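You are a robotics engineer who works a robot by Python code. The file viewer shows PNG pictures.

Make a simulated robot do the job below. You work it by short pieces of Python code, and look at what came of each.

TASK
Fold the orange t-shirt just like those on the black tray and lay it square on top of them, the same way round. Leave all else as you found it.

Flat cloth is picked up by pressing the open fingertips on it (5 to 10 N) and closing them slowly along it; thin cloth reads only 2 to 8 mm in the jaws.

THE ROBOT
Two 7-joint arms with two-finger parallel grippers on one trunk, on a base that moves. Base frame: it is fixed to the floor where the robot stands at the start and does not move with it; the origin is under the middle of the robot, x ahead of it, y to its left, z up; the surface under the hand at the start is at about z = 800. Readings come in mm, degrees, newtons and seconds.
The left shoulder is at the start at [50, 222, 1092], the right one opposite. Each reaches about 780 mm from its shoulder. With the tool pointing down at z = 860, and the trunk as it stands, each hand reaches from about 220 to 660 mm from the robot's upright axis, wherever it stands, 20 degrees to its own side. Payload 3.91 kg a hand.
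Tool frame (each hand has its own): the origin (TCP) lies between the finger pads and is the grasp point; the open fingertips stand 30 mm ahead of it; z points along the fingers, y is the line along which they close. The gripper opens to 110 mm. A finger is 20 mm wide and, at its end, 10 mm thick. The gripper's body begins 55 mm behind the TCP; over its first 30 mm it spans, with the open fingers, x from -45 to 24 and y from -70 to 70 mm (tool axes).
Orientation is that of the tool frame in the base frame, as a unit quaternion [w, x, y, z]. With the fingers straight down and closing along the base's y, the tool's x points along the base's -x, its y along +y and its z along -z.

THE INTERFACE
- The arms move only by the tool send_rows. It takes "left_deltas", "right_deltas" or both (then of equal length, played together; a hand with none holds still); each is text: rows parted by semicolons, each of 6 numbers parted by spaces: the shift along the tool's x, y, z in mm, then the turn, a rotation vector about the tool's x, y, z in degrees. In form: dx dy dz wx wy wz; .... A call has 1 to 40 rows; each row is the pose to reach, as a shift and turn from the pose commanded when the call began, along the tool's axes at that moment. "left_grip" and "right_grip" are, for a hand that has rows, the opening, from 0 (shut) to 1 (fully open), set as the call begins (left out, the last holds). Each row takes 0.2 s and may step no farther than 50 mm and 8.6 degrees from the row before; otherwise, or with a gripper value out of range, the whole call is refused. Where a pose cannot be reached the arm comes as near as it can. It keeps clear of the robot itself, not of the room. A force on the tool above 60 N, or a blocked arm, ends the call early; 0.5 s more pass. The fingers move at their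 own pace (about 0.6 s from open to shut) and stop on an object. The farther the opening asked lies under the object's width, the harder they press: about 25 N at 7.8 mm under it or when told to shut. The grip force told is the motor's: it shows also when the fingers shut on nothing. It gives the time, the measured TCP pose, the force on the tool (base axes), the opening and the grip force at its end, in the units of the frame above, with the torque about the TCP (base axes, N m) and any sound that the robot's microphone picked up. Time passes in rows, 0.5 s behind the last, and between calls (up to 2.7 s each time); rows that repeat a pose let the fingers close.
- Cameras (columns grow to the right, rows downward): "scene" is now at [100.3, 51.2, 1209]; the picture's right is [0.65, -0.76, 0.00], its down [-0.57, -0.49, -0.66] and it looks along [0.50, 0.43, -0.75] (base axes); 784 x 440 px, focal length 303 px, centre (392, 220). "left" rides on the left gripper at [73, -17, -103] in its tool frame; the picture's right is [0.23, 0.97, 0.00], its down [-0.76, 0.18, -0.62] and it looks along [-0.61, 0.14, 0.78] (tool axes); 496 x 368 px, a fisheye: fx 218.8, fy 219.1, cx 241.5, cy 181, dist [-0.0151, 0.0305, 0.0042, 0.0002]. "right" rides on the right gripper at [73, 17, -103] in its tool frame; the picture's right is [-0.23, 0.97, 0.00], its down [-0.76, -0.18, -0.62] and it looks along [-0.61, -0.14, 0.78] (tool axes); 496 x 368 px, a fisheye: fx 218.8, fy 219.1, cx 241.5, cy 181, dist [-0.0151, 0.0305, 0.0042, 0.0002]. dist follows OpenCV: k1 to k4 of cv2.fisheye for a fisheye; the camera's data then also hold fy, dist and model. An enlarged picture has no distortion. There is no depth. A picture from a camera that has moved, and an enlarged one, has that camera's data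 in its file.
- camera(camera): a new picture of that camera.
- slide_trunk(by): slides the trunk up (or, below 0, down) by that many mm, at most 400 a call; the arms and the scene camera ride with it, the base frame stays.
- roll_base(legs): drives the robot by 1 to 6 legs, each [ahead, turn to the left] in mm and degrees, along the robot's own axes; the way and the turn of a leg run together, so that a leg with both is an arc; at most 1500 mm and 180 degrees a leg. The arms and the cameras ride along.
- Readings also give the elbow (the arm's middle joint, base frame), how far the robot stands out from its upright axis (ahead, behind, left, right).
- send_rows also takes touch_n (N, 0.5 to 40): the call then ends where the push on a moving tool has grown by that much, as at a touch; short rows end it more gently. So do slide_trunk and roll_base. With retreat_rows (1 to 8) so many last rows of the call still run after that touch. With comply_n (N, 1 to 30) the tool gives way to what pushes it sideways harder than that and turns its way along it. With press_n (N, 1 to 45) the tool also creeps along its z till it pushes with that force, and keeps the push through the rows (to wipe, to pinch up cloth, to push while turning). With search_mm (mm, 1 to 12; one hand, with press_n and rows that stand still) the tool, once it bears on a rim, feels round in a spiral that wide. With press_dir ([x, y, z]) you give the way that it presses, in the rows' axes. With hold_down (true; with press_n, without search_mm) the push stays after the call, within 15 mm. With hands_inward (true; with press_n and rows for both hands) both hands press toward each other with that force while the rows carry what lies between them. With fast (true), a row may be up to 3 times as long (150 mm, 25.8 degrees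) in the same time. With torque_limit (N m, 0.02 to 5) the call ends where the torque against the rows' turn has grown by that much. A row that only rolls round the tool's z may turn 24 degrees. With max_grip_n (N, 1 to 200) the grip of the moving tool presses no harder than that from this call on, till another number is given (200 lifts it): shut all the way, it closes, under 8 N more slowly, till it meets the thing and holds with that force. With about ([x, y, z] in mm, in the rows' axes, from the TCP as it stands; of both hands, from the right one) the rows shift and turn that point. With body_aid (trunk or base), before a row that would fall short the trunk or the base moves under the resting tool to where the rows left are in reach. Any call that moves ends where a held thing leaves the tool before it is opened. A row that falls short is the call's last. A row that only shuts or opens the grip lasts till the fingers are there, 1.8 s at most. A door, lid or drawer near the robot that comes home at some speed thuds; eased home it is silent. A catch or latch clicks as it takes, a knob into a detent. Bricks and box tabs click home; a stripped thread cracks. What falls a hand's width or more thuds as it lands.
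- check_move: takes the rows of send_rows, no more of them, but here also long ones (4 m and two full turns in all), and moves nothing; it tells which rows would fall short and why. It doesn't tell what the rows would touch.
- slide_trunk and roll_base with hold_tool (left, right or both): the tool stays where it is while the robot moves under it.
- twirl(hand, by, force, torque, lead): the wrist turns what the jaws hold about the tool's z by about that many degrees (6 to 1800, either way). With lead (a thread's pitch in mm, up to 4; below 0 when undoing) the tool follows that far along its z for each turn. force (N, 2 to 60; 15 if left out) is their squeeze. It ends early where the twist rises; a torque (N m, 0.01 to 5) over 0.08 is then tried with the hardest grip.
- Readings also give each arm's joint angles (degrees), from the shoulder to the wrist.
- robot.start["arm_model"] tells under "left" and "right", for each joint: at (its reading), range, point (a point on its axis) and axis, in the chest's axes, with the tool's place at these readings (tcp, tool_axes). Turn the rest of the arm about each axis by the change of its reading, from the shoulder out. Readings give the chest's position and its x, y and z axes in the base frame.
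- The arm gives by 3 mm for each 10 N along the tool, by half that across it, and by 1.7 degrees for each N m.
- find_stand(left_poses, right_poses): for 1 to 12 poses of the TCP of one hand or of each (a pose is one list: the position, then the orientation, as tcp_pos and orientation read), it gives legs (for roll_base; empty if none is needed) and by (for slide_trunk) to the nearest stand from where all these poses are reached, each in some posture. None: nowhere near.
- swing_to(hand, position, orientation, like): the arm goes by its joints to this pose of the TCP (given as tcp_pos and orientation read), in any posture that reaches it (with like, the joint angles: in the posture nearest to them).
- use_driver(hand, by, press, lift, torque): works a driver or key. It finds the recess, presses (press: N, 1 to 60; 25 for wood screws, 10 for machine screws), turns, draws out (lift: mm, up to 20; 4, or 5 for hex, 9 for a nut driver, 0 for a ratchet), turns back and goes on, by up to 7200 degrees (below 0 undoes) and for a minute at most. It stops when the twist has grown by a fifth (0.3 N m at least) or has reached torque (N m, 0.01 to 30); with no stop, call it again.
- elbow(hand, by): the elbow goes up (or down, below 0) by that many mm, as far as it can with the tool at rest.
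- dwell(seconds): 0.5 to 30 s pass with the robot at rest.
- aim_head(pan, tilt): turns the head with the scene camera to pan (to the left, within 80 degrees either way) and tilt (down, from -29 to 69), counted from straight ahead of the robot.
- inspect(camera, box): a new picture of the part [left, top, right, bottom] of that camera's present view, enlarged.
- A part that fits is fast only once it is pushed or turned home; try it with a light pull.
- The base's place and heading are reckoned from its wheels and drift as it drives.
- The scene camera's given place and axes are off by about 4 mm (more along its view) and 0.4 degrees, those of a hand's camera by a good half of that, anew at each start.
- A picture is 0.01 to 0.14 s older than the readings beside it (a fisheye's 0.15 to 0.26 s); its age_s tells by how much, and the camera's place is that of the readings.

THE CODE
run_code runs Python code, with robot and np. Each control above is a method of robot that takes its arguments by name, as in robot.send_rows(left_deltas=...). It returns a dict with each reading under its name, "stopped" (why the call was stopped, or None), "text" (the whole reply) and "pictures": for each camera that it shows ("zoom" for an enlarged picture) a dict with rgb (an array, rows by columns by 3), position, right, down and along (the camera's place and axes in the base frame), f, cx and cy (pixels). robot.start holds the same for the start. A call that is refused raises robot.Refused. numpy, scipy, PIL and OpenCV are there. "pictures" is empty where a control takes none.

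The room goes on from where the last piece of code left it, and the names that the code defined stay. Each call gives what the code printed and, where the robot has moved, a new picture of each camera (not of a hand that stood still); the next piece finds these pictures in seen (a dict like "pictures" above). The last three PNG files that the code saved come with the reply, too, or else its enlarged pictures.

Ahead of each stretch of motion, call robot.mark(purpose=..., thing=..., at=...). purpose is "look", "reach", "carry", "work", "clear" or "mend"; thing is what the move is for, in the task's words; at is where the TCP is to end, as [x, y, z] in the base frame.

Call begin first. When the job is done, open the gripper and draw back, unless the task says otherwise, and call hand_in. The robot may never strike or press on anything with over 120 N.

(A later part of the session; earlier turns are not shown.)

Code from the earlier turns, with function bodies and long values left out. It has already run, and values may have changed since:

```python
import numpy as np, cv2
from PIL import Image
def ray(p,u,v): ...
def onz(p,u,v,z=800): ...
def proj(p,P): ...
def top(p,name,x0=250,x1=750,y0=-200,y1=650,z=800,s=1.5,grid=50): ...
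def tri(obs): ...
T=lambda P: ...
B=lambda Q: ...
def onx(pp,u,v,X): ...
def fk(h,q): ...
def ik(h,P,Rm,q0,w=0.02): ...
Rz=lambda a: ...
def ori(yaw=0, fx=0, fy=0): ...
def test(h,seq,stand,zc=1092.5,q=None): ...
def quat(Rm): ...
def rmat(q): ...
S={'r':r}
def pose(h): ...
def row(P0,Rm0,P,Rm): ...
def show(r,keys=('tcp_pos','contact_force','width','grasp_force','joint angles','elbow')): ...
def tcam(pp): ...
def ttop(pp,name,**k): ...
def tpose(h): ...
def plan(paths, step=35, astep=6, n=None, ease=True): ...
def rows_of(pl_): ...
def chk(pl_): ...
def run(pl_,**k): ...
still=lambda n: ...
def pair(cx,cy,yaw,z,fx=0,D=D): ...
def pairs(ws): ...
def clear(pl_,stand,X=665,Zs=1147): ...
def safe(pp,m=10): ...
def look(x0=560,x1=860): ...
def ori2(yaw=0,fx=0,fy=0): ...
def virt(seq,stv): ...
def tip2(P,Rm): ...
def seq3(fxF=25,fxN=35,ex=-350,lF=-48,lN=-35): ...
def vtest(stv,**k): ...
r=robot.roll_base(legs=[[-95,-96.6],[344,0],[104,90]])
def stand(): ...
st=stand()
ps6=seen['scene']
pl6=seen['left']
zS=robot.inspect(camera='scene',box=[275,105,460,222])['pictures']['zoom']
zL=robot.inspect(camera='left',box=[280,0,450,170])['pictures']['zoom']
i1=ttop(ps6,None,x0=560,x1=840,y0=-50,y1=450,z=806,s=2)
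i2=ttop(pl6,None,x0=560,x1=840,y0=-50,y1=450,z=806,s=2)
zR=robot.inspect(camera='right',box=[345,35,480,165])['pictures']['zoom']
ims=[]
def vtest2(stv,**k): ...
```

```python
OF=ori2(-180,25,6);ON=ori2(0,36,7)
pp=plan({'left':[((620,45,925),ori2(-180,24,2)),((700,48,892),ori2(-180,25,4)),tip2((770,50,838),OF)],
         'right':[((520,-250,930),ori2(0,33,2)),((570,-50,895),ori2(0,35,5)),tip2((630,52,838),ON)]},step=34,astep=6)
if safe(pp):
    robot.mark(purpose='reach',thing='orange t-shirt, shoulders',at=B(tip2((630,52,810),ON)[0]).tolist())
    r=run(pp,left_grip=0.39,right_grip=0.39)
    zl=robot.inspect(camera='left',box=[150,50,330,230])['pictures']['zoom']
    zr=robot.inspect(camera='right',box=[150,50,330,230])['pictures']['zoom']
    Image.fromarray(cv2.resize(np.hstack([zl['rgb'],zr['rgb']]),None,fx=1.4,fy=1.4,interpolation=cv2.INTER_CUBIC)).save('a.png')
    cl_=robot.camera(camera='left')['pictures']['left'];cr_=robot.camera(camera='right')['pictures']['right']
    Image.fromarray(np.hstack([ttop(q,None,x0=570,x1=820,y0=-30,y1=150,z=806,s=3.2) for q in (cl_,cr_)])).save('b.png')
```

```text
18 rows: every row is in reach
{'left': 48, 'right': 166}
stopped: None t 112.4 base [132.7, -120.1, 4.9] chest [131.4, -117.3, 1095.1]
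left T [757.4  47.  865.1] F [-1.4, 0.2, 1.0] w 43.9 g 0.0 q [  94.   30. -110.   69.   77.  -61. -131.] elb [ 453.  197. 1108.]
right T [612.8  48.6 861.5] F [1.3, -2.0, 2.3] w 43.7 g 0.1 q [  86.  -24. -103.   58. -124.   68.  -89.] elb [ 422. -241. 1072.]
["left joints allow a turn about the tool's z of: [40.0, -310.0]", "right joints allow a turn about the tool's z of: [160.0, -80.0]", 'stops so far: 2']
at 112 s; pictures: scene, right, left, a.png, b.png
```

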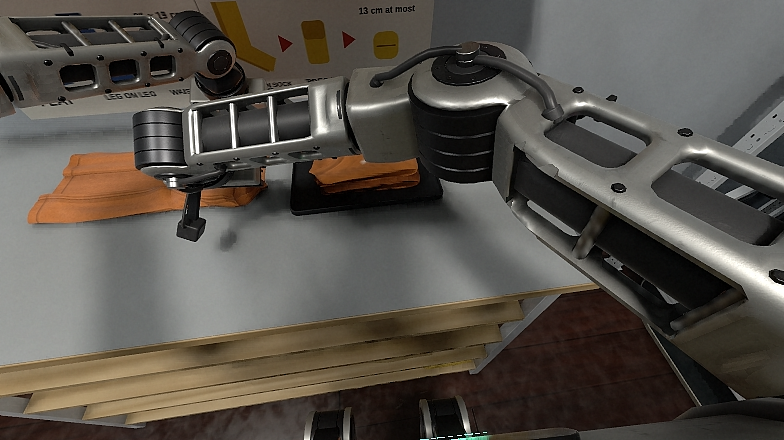

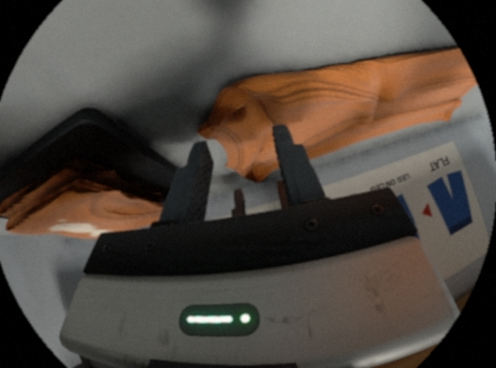

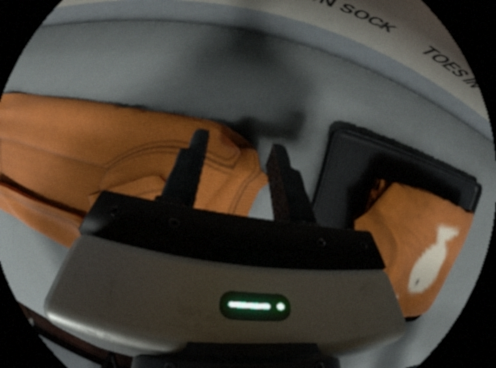

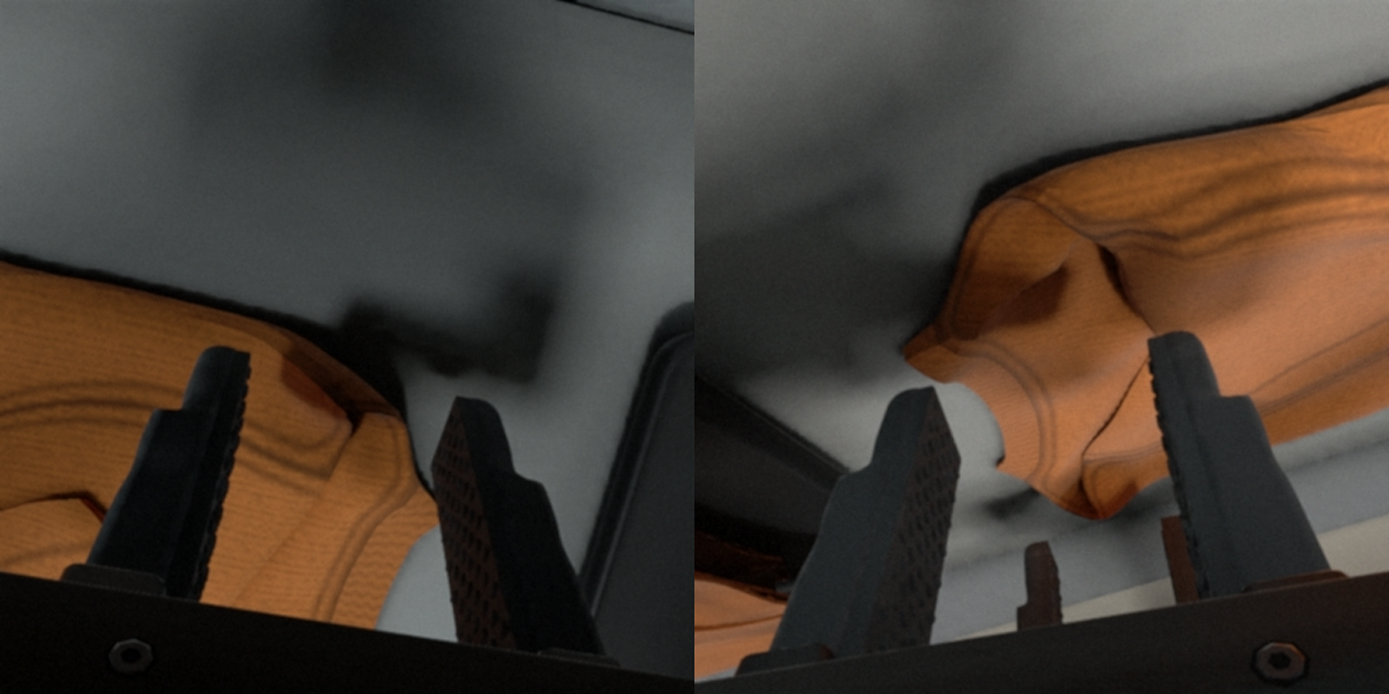

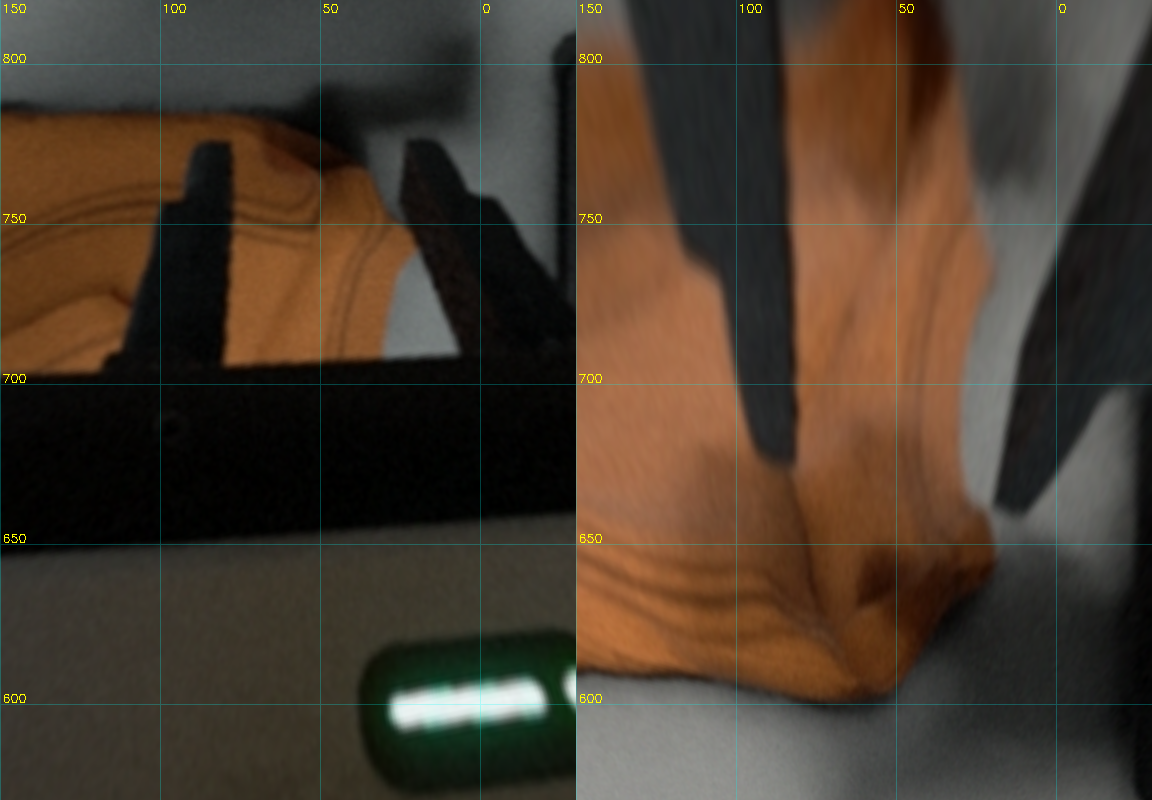

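```python
pp=plan({'left':[tip2((766,47,810.5),OF)],'right':[tip2((627,50,812),ON)]},step=10)
pt=plan({'left':[tip2((769,47,804),OF)],'right':[tip2((631,50,805),ON)]},step=10)
if safe(pt):
    robot.mark(purpose='work',thing='orange t-shirt, pinch both shoulders',at=B(tip2((630,50,807),ON)[0]).tolist())
    r=run(pp)
    r=robot.send_rows(left_deltas=still(7),right_deltas=still(7),press_n=8);show(r)
    zl=robot.inspect(camera='left',box=[150,50,330,230])['pictures']['zoom']
    zr=robot.inspect(camera='right',box=[150,50,330,230])['pictures']['zoom']
    Image.fromarray(cv2.resize(np.hstack([zl['rgb'],zr['rgb']]),None,fx=1.4,fy=1.4,interpolation=cv2.INTER_CUBIC)).save('a.png')
```

```text
5 rows: every row is in reach
{'left': 63, 'right': 170}
stopped: None t 113.7 base [132.7, -120.1, 4.9] chest [131.5, -117.4, 1095.2]
left T [753.4  44.7 837.1] F [-1.6, -0.1, 0.4] w 43.9 g 0.1 q [  91.   29. -111.   69.   74.  -59. -130.] elb [ 455.  193. 1095.]
right T [609.1  47.  836. ] F [1.2, -2.1, 2.3] w 43.7 g 0.1 q [  83.  -24. -106.   58. -126.   66.  -87.] elb [ 420. -240. 1059.]
["left joints allow a turn about the tool's z of: [40.0, -310.0]", "right joints allow a turn about the tool's z of: [150.0, -80.0]", 'stops so far: 2']
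stopped: None t 115.2 base [132.6, -120.1, 4.9] chest [130.0, -117.7, 1095.3]
left T [755.   45.5 834.1] F [-7.5, 1.5, 6.1] w 43.5 g 0.1 q [  91.   29. -110.   67.   75.  -58. -131.] elb [ 455.  192. 1092.]
right T [611.2  48.1 832.8] F [-1.9, -3.2, 7.4] w 43.7 g 0.1 q [  83.  -24. -106.   56. -126.   65.  -88.] elb [ 417. -237. 1057.]
["left joints allow a turn about the tool's z of: [40.0, -310.0]", "right joints allow a turn about the tool's z of: [110.0, -80.0]", 'stops so far: 2']
at 115 s; pictures: scene, right, left, a.png
```

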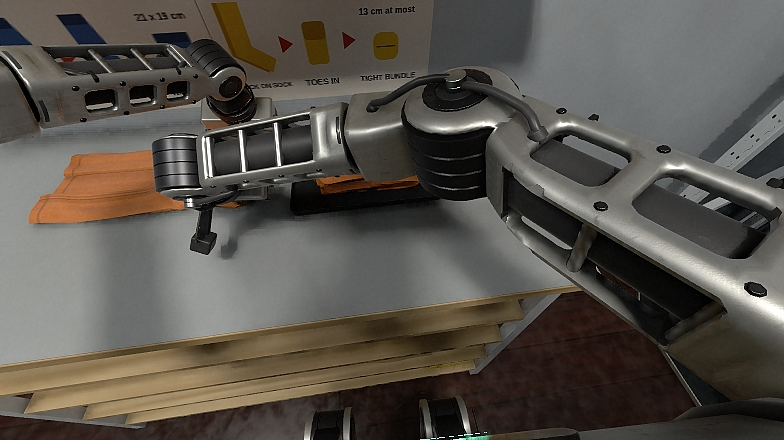

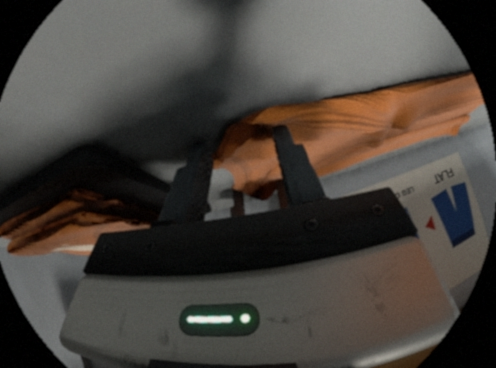

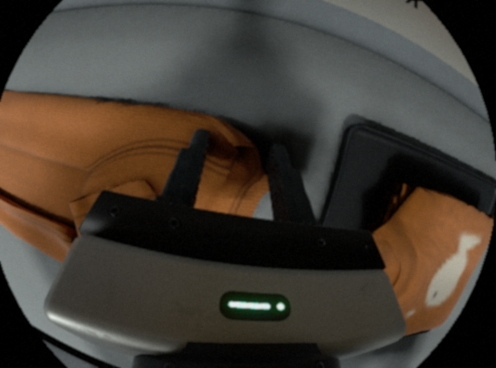

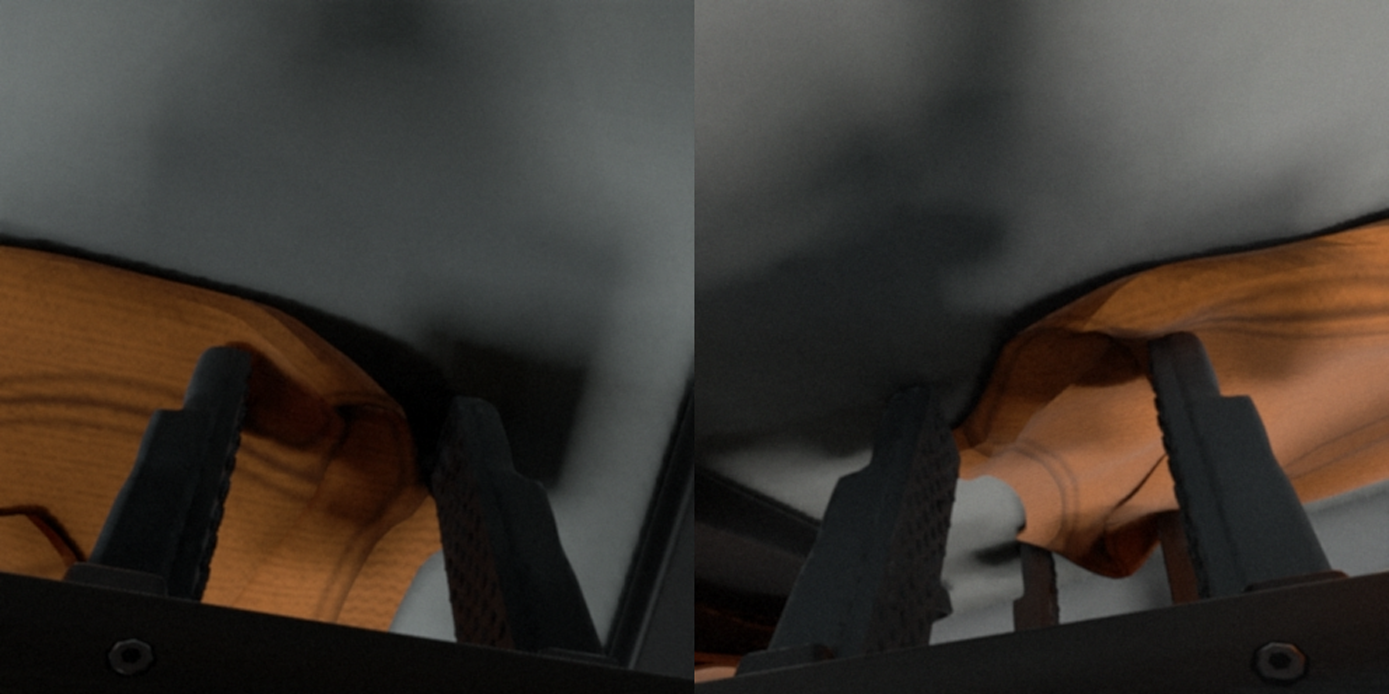

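```python
r=robot.send_rows(left_deltas=still(6),right_deltas=still(6),press_n=8,left_grip=0,right_grip=0,max_grip_n=25);show(r)
def hands(bl=[150,50,330,230],br=[150,50,330,230],name='a.png'):
    zl=robot.inspect(camera='left',box=bl)['pictures']['zoom']
    zr=robot.inspect(camera='right',box=br)['pictures']['zoom']
    Image.fromarray(cv2.resize(np.hstack([zl['rgb'],zr['rgb']]),None,fx=1.4,fy=1.4,interpolation=cv2.INTER_CUBIC)).save(name)
hands()
```

```text
stopped: None t 121.4 base [132.7, -120.0, 4.9] chest [130.1, -117.9, 1095.2]
left T [756.6  45.  834.5] F [-1.9, 0.4, 6.9] w 5.3 g 5.7 q [  91.   28. -110.   67.   74.  -58. -130.] elb [ 455.  191. 1091.]
right T [613.8  48.7 831.3] F [-2.2, -3.8, 9.5] w 0.0 g 17.8 q [  82.  -24. -106.   54. -126.   65.  -88.] elb [ 417. -236. 1054.]
["left joints allow a turn about the tool's z of: [40.0, -320.0]", "right joints allow a turn about the tool's z of: [90.0, -80.0]", 'stops so far: 2']
at 122 s; pictures: scene, right, left, a.png
```

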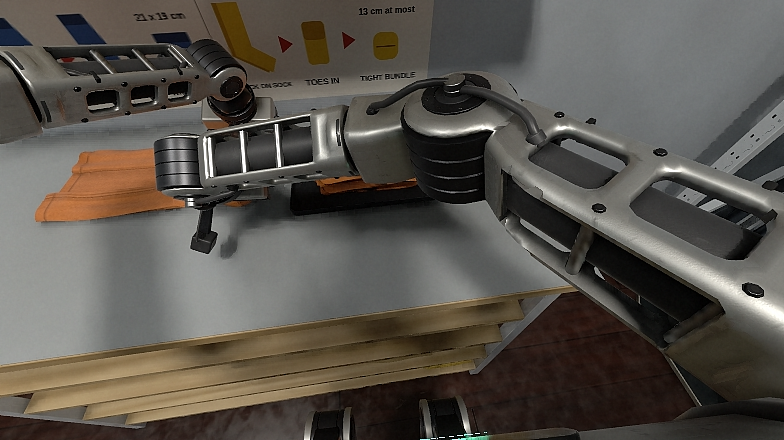

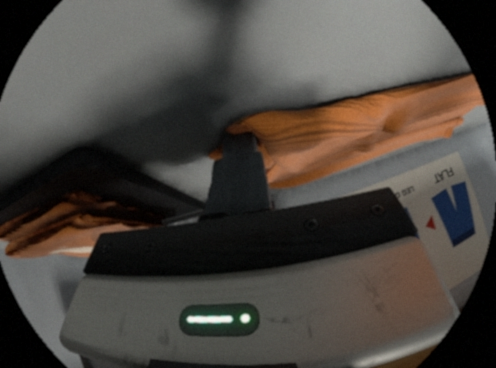

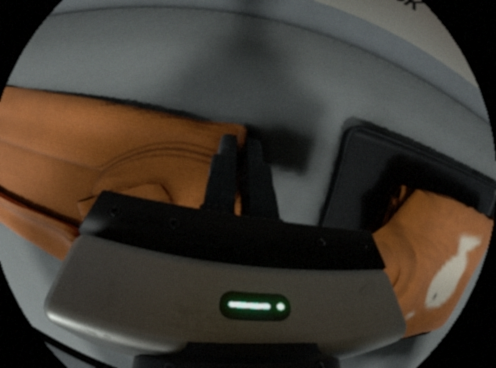

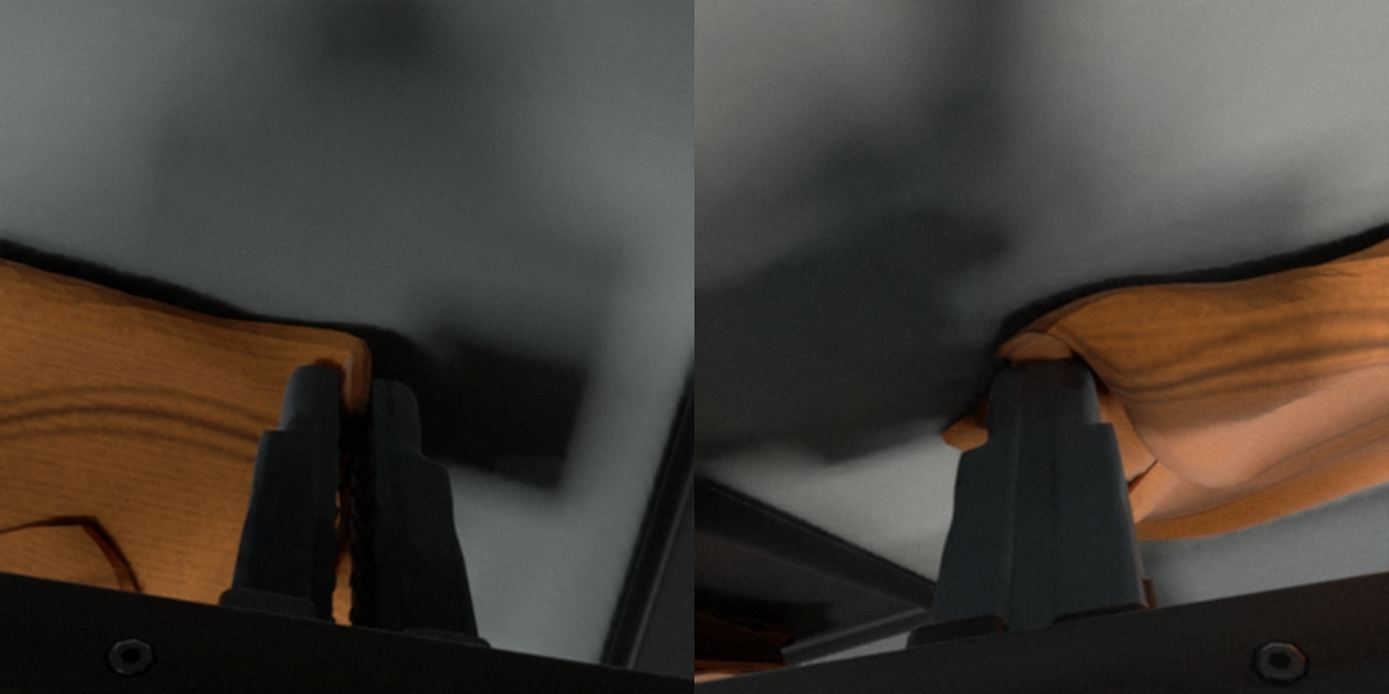

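```python
robot.mark(purpose='mend',thing='orange t-shirt, near shoulder missed',at=B(tip2((630,45,832),ON)[0]).tolist())
pp=plan({'right':[tip2((631,50,818),ON)]},step=8)
r=run(pp)
pp=plan({'right':[tip2((630,46,836),ori2(0,33,5))]},step=10)
if safe(pp): r=run(pp,right_grip=0.42)
hands()
cl_=robot.camera(camera='left')['pictures']['left'];cr_=robot.camera(camera='right')['pictures']['right']
Image.fromarray(np.hstack([ttop(q,None,x0=570,x1=820,y0=-30,y1=150,z=806,s=3.2) for q in (cl_,cr_)])).save('b.png')
```

```text
stopped: None t 122.9 base [132.7, -120.1, 4.9] chest [130.6, -117.7, 1095.6]
left T [757.   45.3 834.3] F [-3.6, -1.2, 8.6] w 5.3 g 5.9 q [  90.   28. -110.   67.   74.  -58. -130.] elb [ 455.  191. 1091.]
right T [614.6  46.6 839.2] F [1.6, -1.0, 0.8] w 0.0 g 17.4 q [  78.  -23.  -98.   56. -133.   69.  -92.] elb [ 417. -243. 1040.]
["right joints allow a turn about the tool's z of: [100.0, -80.0]", 'stops so far: 2']
3 rows: every row is in reach
{'right': 156}
stopped: None t 124.0 base [132.7, -120.1, 4.9] chest [130.6, -117.7, 1095.6]
left T [756.9  45.3 834.3] F [-3.5, -1.3, 8.6] w 5.3 g 5.2 q [  90.   28. -110.   67.   74.  -58. -130.] elb [ 455.  191. 1091.]
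right T [614.5  43.9 860.4] F [0.4, -1.5, 1.4] w 46.0 g 0.2 q [  81.  -23.  -96.   55. -128.   72.  -96.] elb [ 419. -241. 1053.]
["right joints allow a turn about the tool's z of: [100.0, -70.0]", 'stops so far: 2']
at 124 s; pictures: scene, right, a.png, b.png
```

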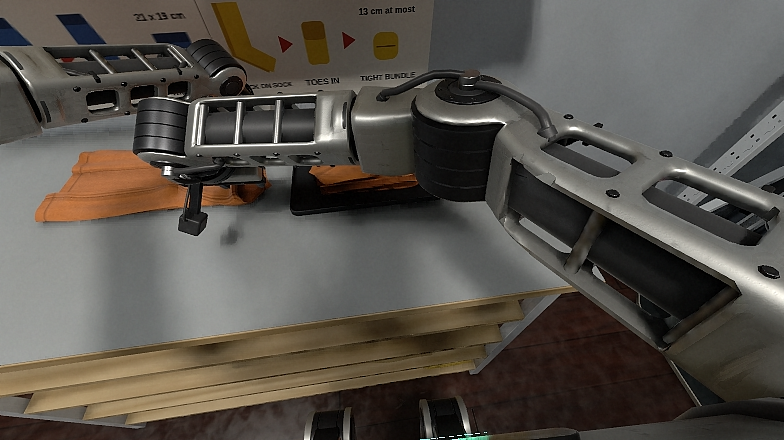

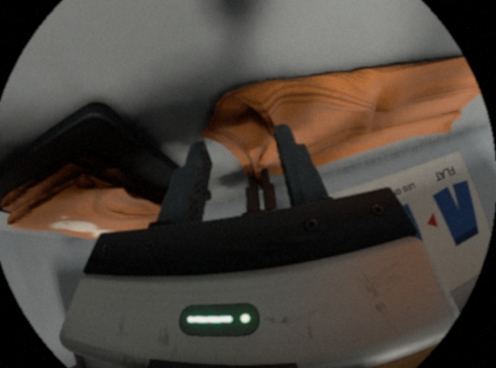

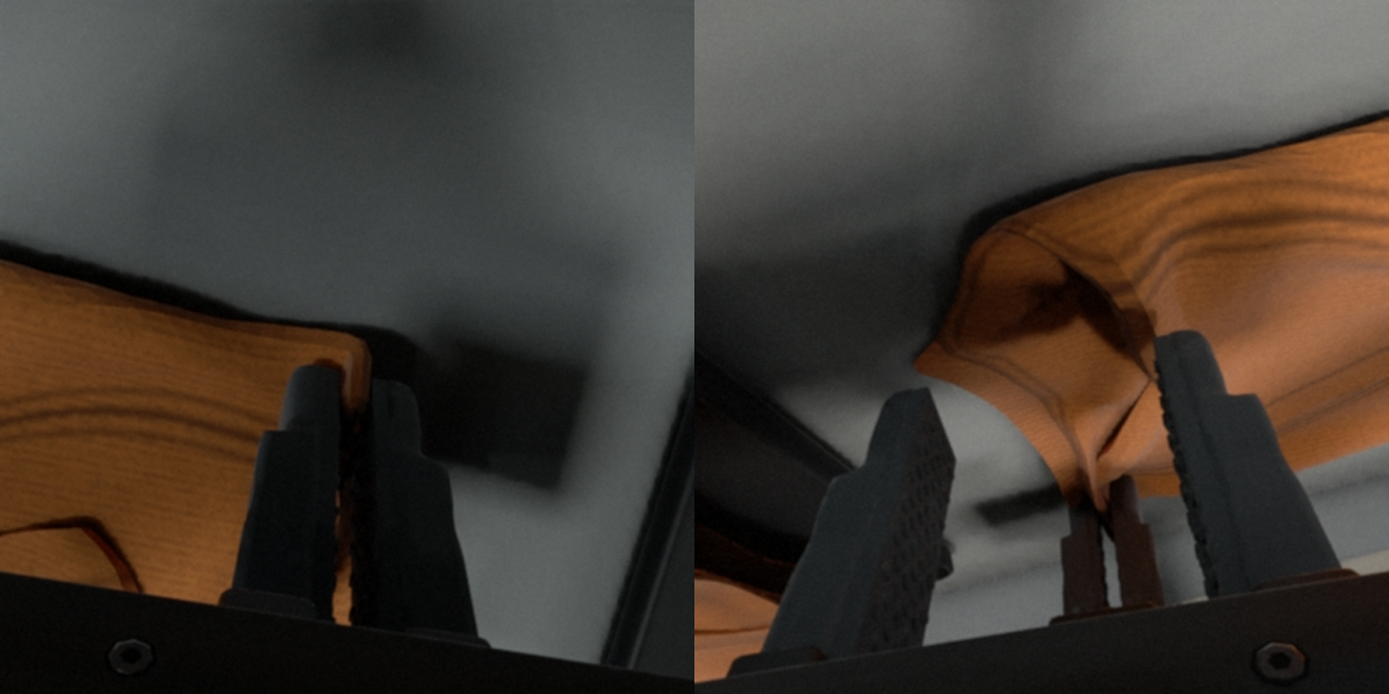

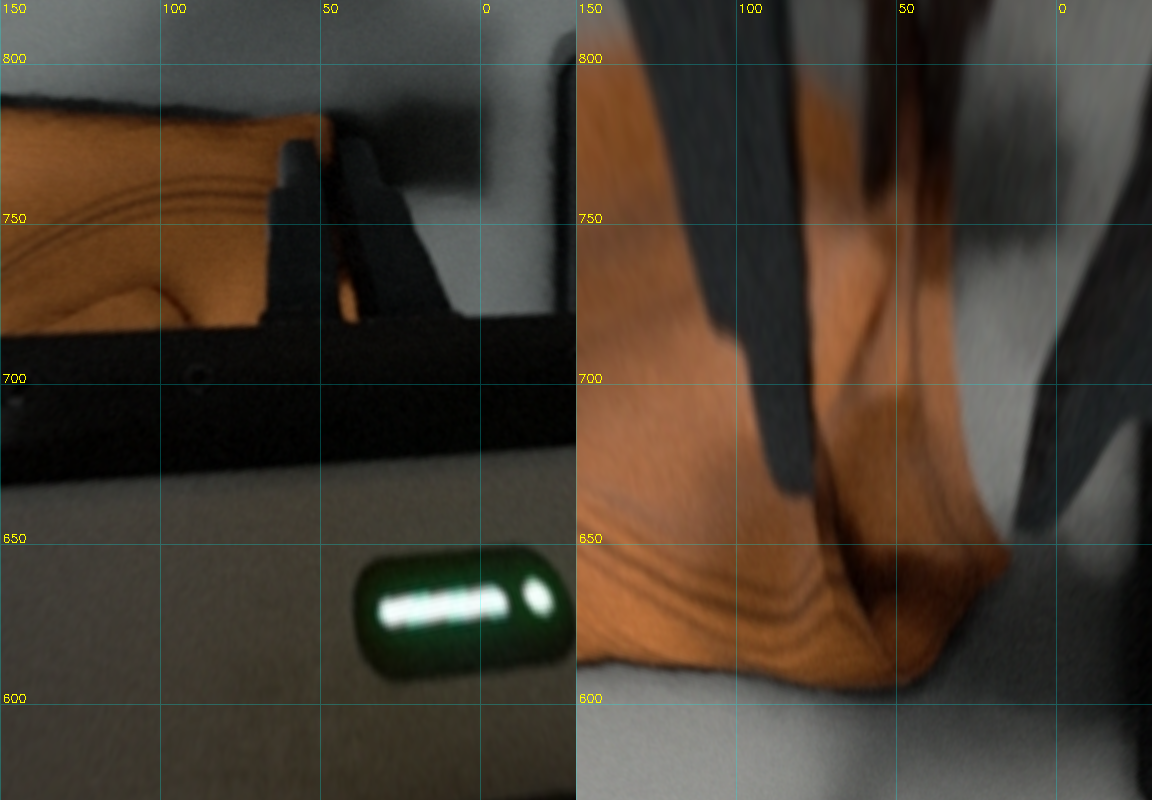

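```python
def vtest3(stv,fxN,yN=63):
    Lq,Rq=seq3(fxN=fxN,ex=-355)
    Lq[0]=Lq[1]=tpose('left')
    Rq[0]=tip2((634,yN,830),ori2(0,fxN,3));Rq[1]=tip2((634,yN,805),ori2(0,fxN,3))
    for i in range(2,len(Rq)): Rq[i]=(Rq[i][0]+[0,12,0],Rq[i][1])
    print(stv[2],fxN);chk({'left':virt(Lq,stv),'right':virt(Rq,stv)})
for hd,fxN in [(0,30),(1.5,30),(1.5,26),(3,26)]:
    vtest3((st[0],st[1],hd),fxN)
```

```text
0 30
8 rows: right hand would fall short: row 1, 2 (row 1: joint 2 at its end (1 is at the shoulder); short by 14.0 mm and 3.0 degrees; another posture of the arm reaches the last pose; with body_aid the robot looks for a place from which the rows are in reach)
1.5 30
8 rows: left hand would fall short: row 5 (row 5: joint 2 at its end (1 is at the shoulder); short by 13.0 mm and 1.0 degrees; another posture of the arm reaches the last pose; with body_aid the robot looks for a place from which the rows are in reach)
1.5 26
8 rows: left hand would fall short: row 5 (row 5: joint 2 at its end (1 is at the shoulder); short by 13.0 mm and 1.0 degrees; another posture of the arm reaches the last pose; with body_aid the robot looks for a place from which the rows are in reach)
right hand would fall short: row 1, 2 (row 1: joint 2 at its end (1 is at the shoulder); short by 4.0 mm and 1.0 degrees; another posture of the arm reaches the last pose; with body_aid the robot looks for a place from which the rows are in reach)
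3 26
8 rows: left hand would fall short: row 1, 5 (row 1: the arm would meet the other arm; short by 22.0 mm and 2.0 degrees; another posture of the arm reaches the last pose; with body_aid the robot looks for a place from which the rows are in reach)
right hand would fall short: row 1, 2 (row 1: the arm would meet the other arm; short by 12.0 mm and 2.0 degrees; another posture of the arm reaches the last pose; with body_aid the robot looks for a place from which the rows are in reach)
at 124 s; pictures: scene
```

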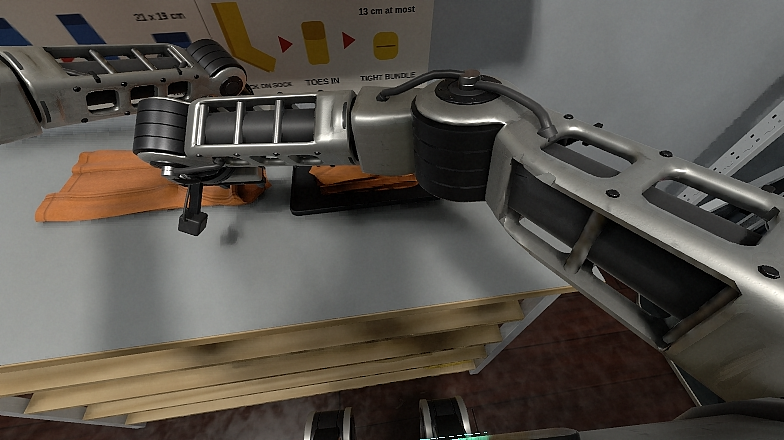

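```python
def vtest3(stv,fxN,yN=57,fy=4):
    Lq,Rq=seq3(fxN=fxN,ex=-355)
    Lq[0]=Lq[1]=tpose('left')
    Rq[0]=tip2((634,yN,830),ori2(0,fxN,fy));Rq[1]=tip2((634,yN,805),ori2(0,fxN,fy))
    for i in range(2,len(Rq)): Rq[i]=(Rq[i][0]+[0,10,0],Rq[i][1])
    print(stv[2],fxN);chk({'left':virt(Lq,stv),'right':virt(Rq,stv)})
for hd,fxN in [(0,33),(0,36),(0.7,32)]:
    vtest3((st[0],st[1],hd),fxN)
```

```text
0 33
8 rows: every row is in reach
0 36
8 rows: every row is in reach
0.7 32
8 rows: left hand would fall short: row 5 (row 5: joint 2 at its end (1 is at the shoulder); short by 6.0 mm and 0.0 degrees; another posture of the arm reaches the last pose; with body_aid the robot looks for a place from which the rows are in reach)
at 124 s; pictures: scene
```

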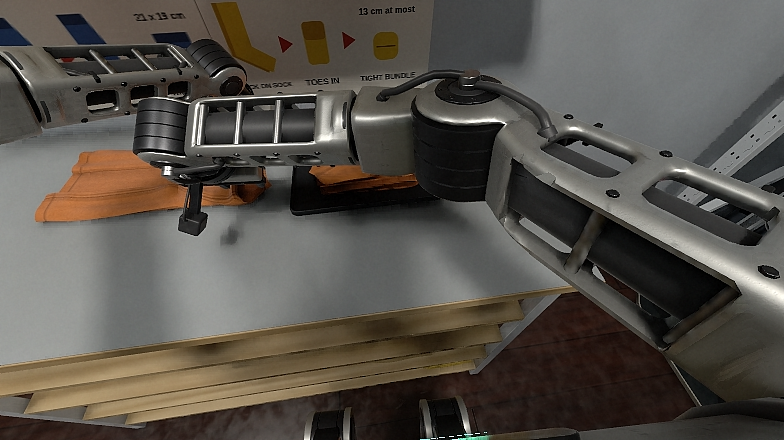

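```python
robot.mark(purpose='mend',thing='orange t-shirt, reach for the near shoulder',at=B(tpose('right')[0]).tolist())
r=robot.roll_base(legs=[[0,3.4]],hold_tool='both');show(r)
st=stand();print(st)
hands()
cl_=robot.camera(camera='left')['pictures']['left'];cr_=robot.camera(camera='right')['pictures']['right']
Image.fromarray(np.hstack([ttop(q,None,x0=570,x1=820,y0=-30,y1=150,z=806,s=3.2) for q in (cl_,cr_)])).save('b.png')
```

```text
stopped: None t 125.8 base [133.3, -117.6, 8.1] chest [130.7, -117.5, 1095.6]
left T [758.5  46.4 834.1] F [-2.7, 4.8, 9.5] w 3.9 g 25.1 q [  89.   22. -109.   61.   75.  -58. -134.] elb [ 448.  180. 1085.]
right T [614.8  43.  859.7] F [1.1, -1.2, 1.9] w 46.0 g 0.1 q [  82.  -18.  -96.   60. -128.   74.  -93.] elb [ 436. -248. 1053.]
['stops so far: 2']
(np.float64(114.92749844517918), np.float64(-135.61091438794054), -0.20000000000000107)
at 126 s; pictures: scene, a.png, b.png
```

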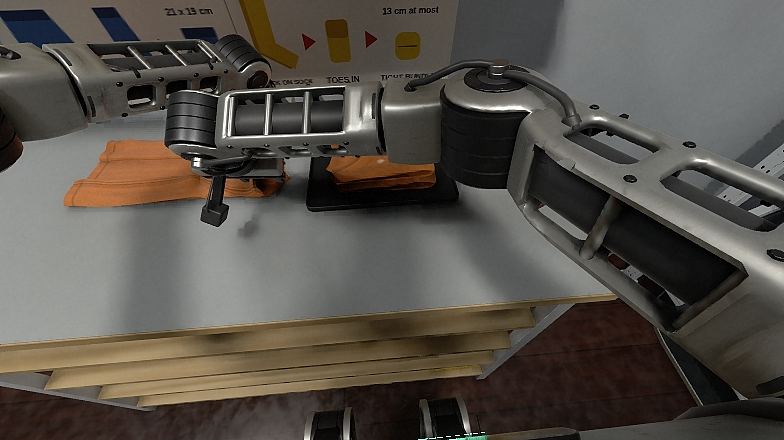

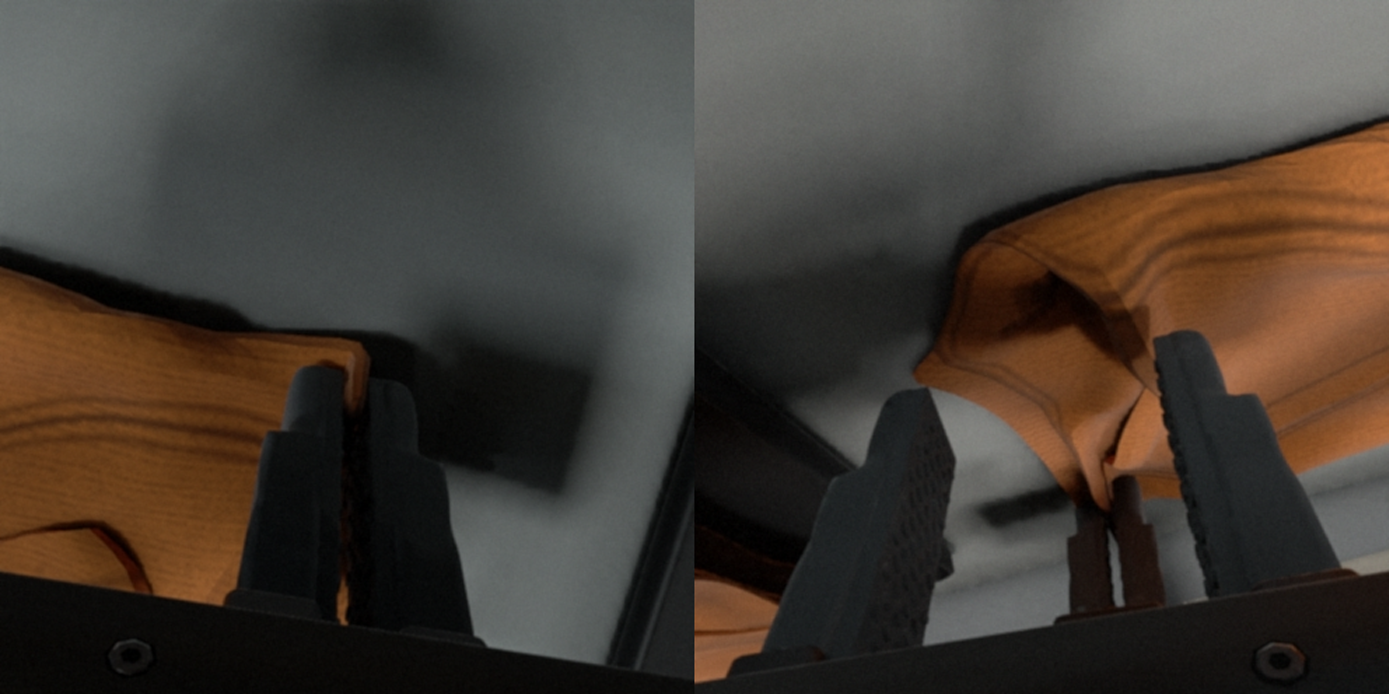

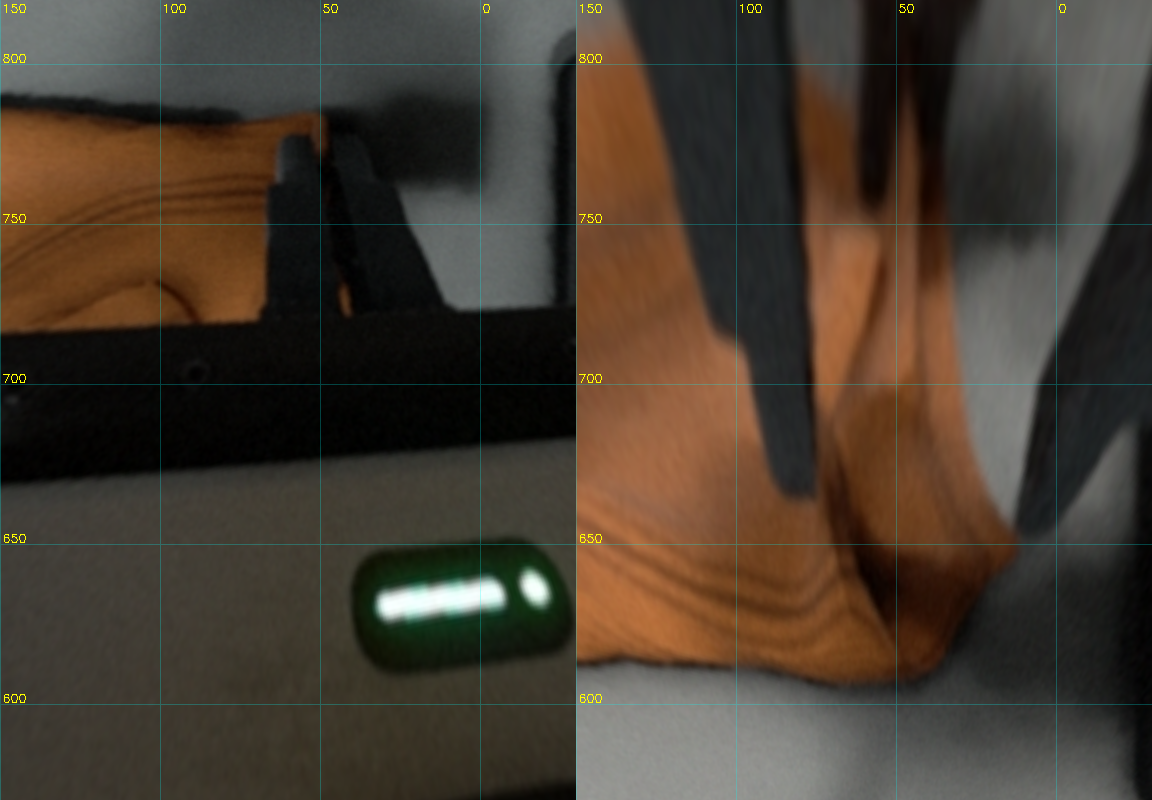

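```python
ON=ori2(0,33,3)
pp=plan({'right':[tip2((632,57,826),ON),tip2((631,58,812.5),ON)]},step=9)
pt=plan({'right':[tip2((632,57,826),ON),tip2((635,58,805),ON)]},step=9)
if safe(pt):
    robot.mark(purpose='mend',thing='orange t-shirt, pinch the near shoulder again',at=B(tip2((634,58,807),ON)[0]).tolist())
    r=run(pp,right_grip=0.33)
    r=robot.send_rows(right_deltas=still(7),press_n=8);show(r)
    hands()
```

```text
5 rows: every row is in reach
{'right': 156}
stopped: None t 126.9 base [133.3, -117.6, 8.1] chest [131.3, -117.4, 1095.6]
left T [759.4  46.5 834.8] F [-2.9, 1.0, 2.7] w 3.9 g 24.9 q [  89.   22. -109.   61.   75.  -59. -134.] elb [ 448.  180. 1085.]
right T [615.3  56.4 837.8] F [1.5, -2.0, 3.7] w 36.1 g 0.0 q [  79.  -24.  -98.   51. -128.   72.  -96.] elb [ 422. -222. 1044.]
["right joints allow a turn about the tool's z of: [140.0, -70.0]", 'stops so far: 2']
stopped: None t 128.5 base [133.3, -117.6, 8.1] chest [130.9, -117.6, 1095.6]
left T [759.1  46.4 834.9] F [-2.3, 1.2, 2.3] w 3.9 g 25.4 q [  89.   22. -109.   61.   75.  -59. -134.] elb [ 448.  180. 1085.]
right T [617.7  56.2 834.2] F [-1.3, -1.7, 6.3] w 36.1 g 0.9 q [  79.  -24.  -98.   50. -128.   71.  -96.] elb [ 422. -222. 1042.]
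['right hand out of reach, approached as far as the arm can: row 7 (row 7: joint 2 at its end (1 is at the shoulder); short by 0.0 mm and 0.0 degrees)', "right joints allow a turn about the tool's z of: [140.0, -70.0]", 'stops so far: 2']
at 129 s; pictures: scene, right, a.png
```

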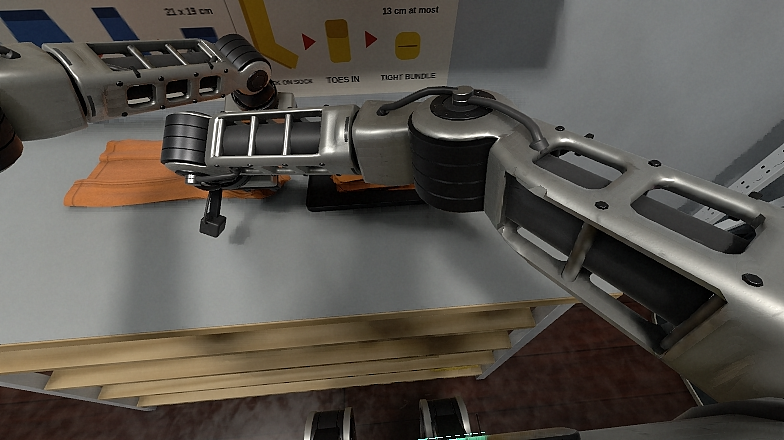

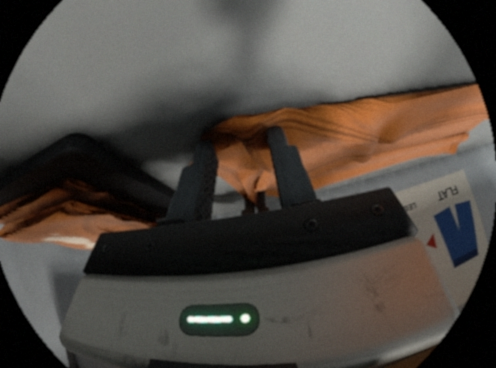

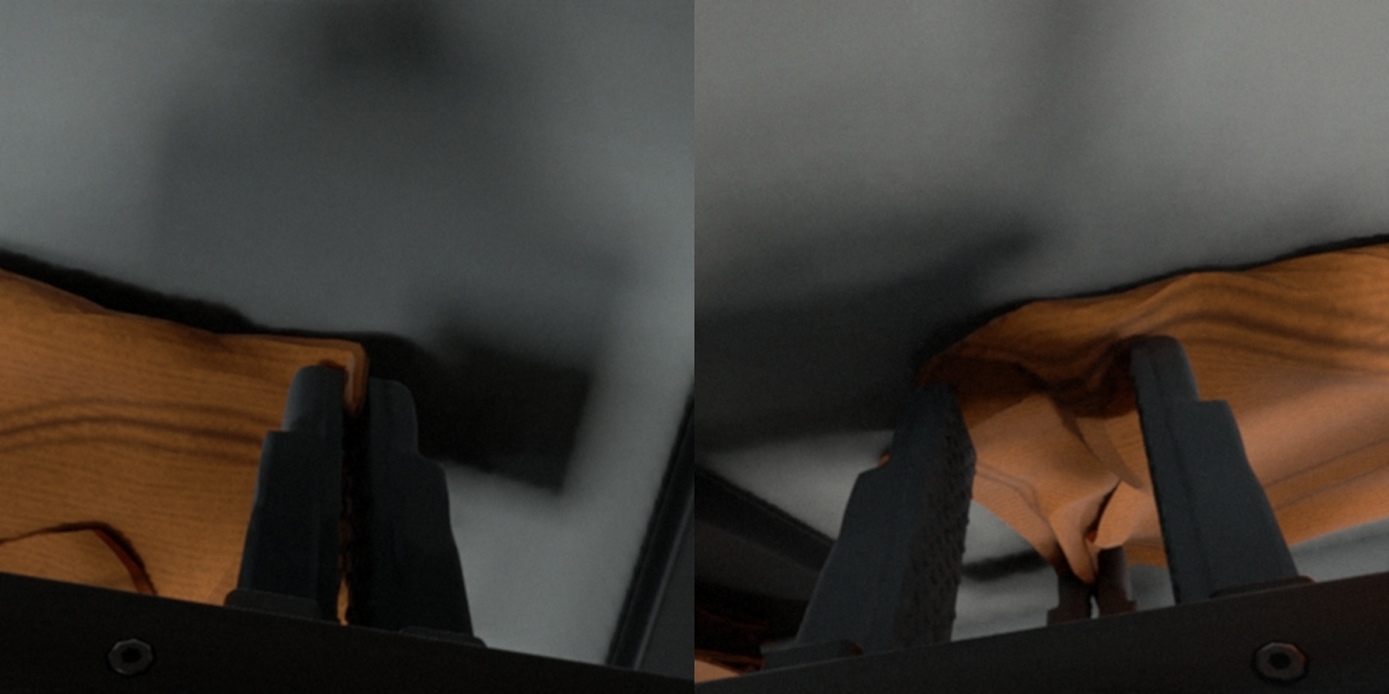

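```python
PR,RR2=tpose('right');dn=(RR2.T@np.array([0,0,-1.])).round(3).tolist()
r=robot.send_rows(right_deltas=still(3),press_n=9,press_dir=dn);show(r)
r=robot.send_rows(right_deltas=still(6),press_n=9,press_dir=dn,right_grip=0,max_grip_n=25);show(r)
hands()
```

```text
stopped: None t 129.4 base [133.3, -117.6, 8.1] chest [130.7, -117.7, 1095.7]
left T [759.1  46.4 835. ] F [-2.2, 1.2, 2.0] w 3.9 g 25.2 q [  89.   22. -109.   61.   75.  -58. -134.] elb [ 448.  180. 1085.]
right T [617.2  56.3 833.6] F [-0.2, -1.4, 10.2] w 36.3 g 0.2 q [  79.  -24.  -98.   51. -128.   71.  -96.] elb [ 422. -222. 1041.]
["right joints allow a turn about the tool's z of: [140.0, -70.0]", 'stops so far: 2']
stopped: None t 135.5 base [133.3, -117.6, 8.1] chest [130.7, -117.6, 1095.6]
left T [759.1  46.4 834.9] F [-2.2, 1.2, 2.5] w 3.9 g 24.6 q [  89.   22. -109.   61.   75.  -58. -134.] elb [ 448.  180. 1085.]
right T [617.5  57.5 834.3] F [-0.3, 1.1, 9.1] w 3.9 g 4.3 q [  79.  -24.  -98.   50. -128.   71.  -96.] elb [ 421. -221. 1042.]
["right joints allow a turn about the tool's z of: [140.0, -70.0]", 'stops so far: 2']
at 136 s; pictures: scene, right, a.png
```

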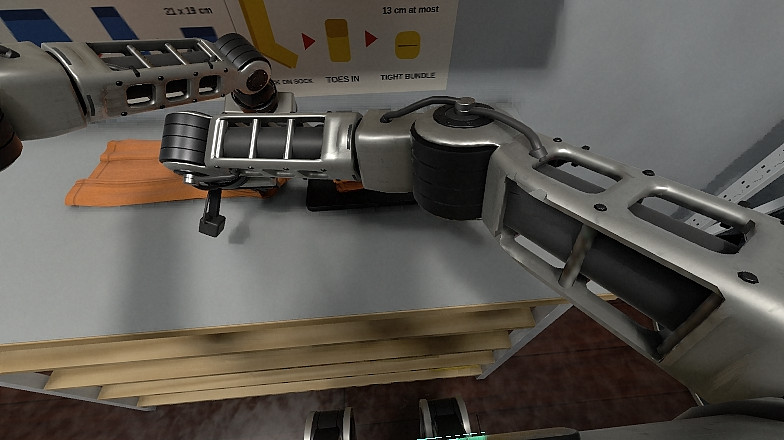

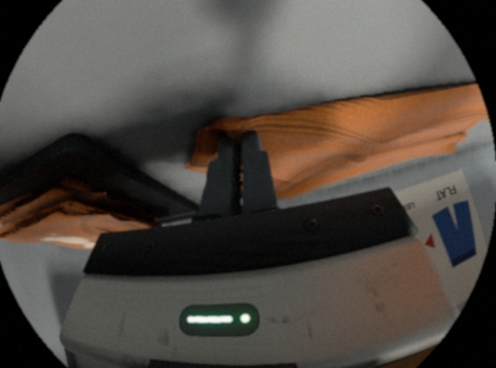

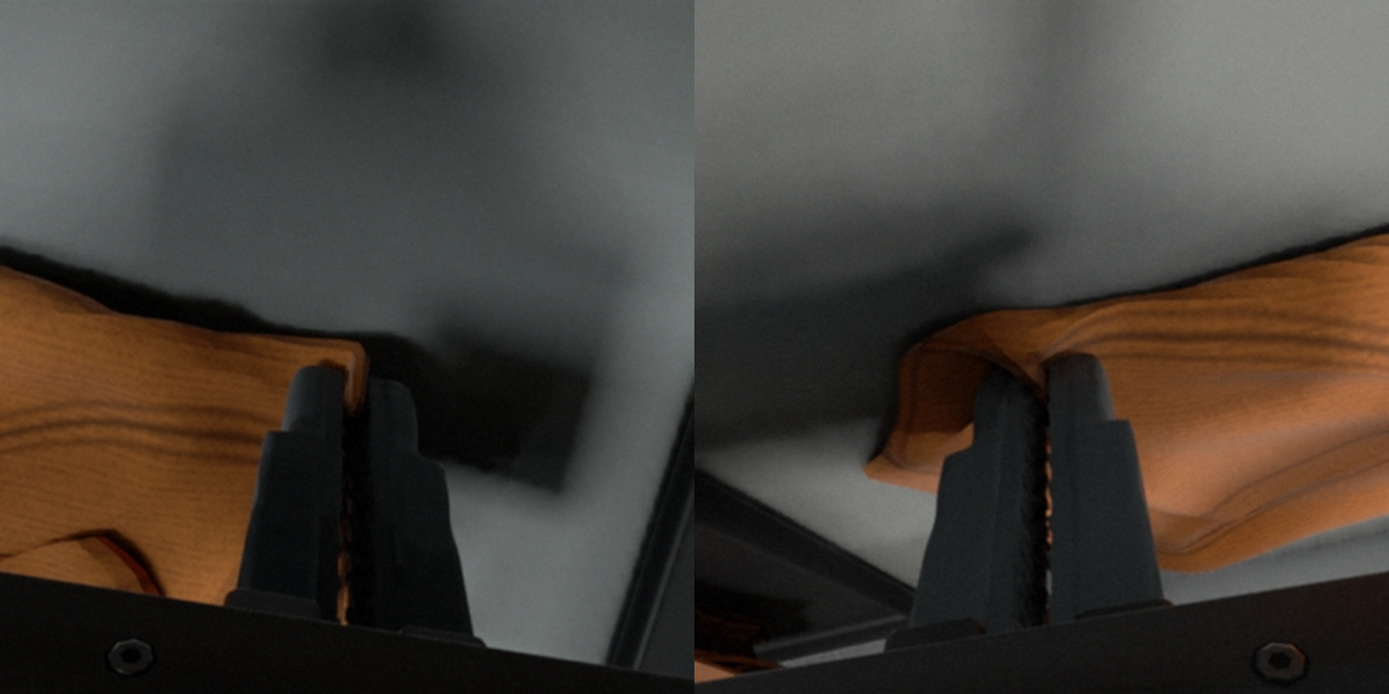

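```python
z1=robot.inspect(camera='right',box=[205,105,275,175])['pictures']['zoom']
Image.fromarray(cv2.resize(z1['rgb'],None,fx=1.6,fy=1.6,interpolation=cv2.INTER_CUBIC)).save('a.png')
zA=robot.inspect(camera='scene',box=[55,120,305,225])['pictures']['zoom']
ttop(zA,'tA.png',x0=560,x1=860,y0=-40,y1=450,z=804,s=2.1)
cl_=robot.camera(camera='left')['pictures']['left']
ttop(cl_,'tL.png',x0=560,x1=860,y0=-280,y1=450,z=804,s=1.6)
```

```text
at 136 s; pictures: a.png, tA.png, tL.png
```

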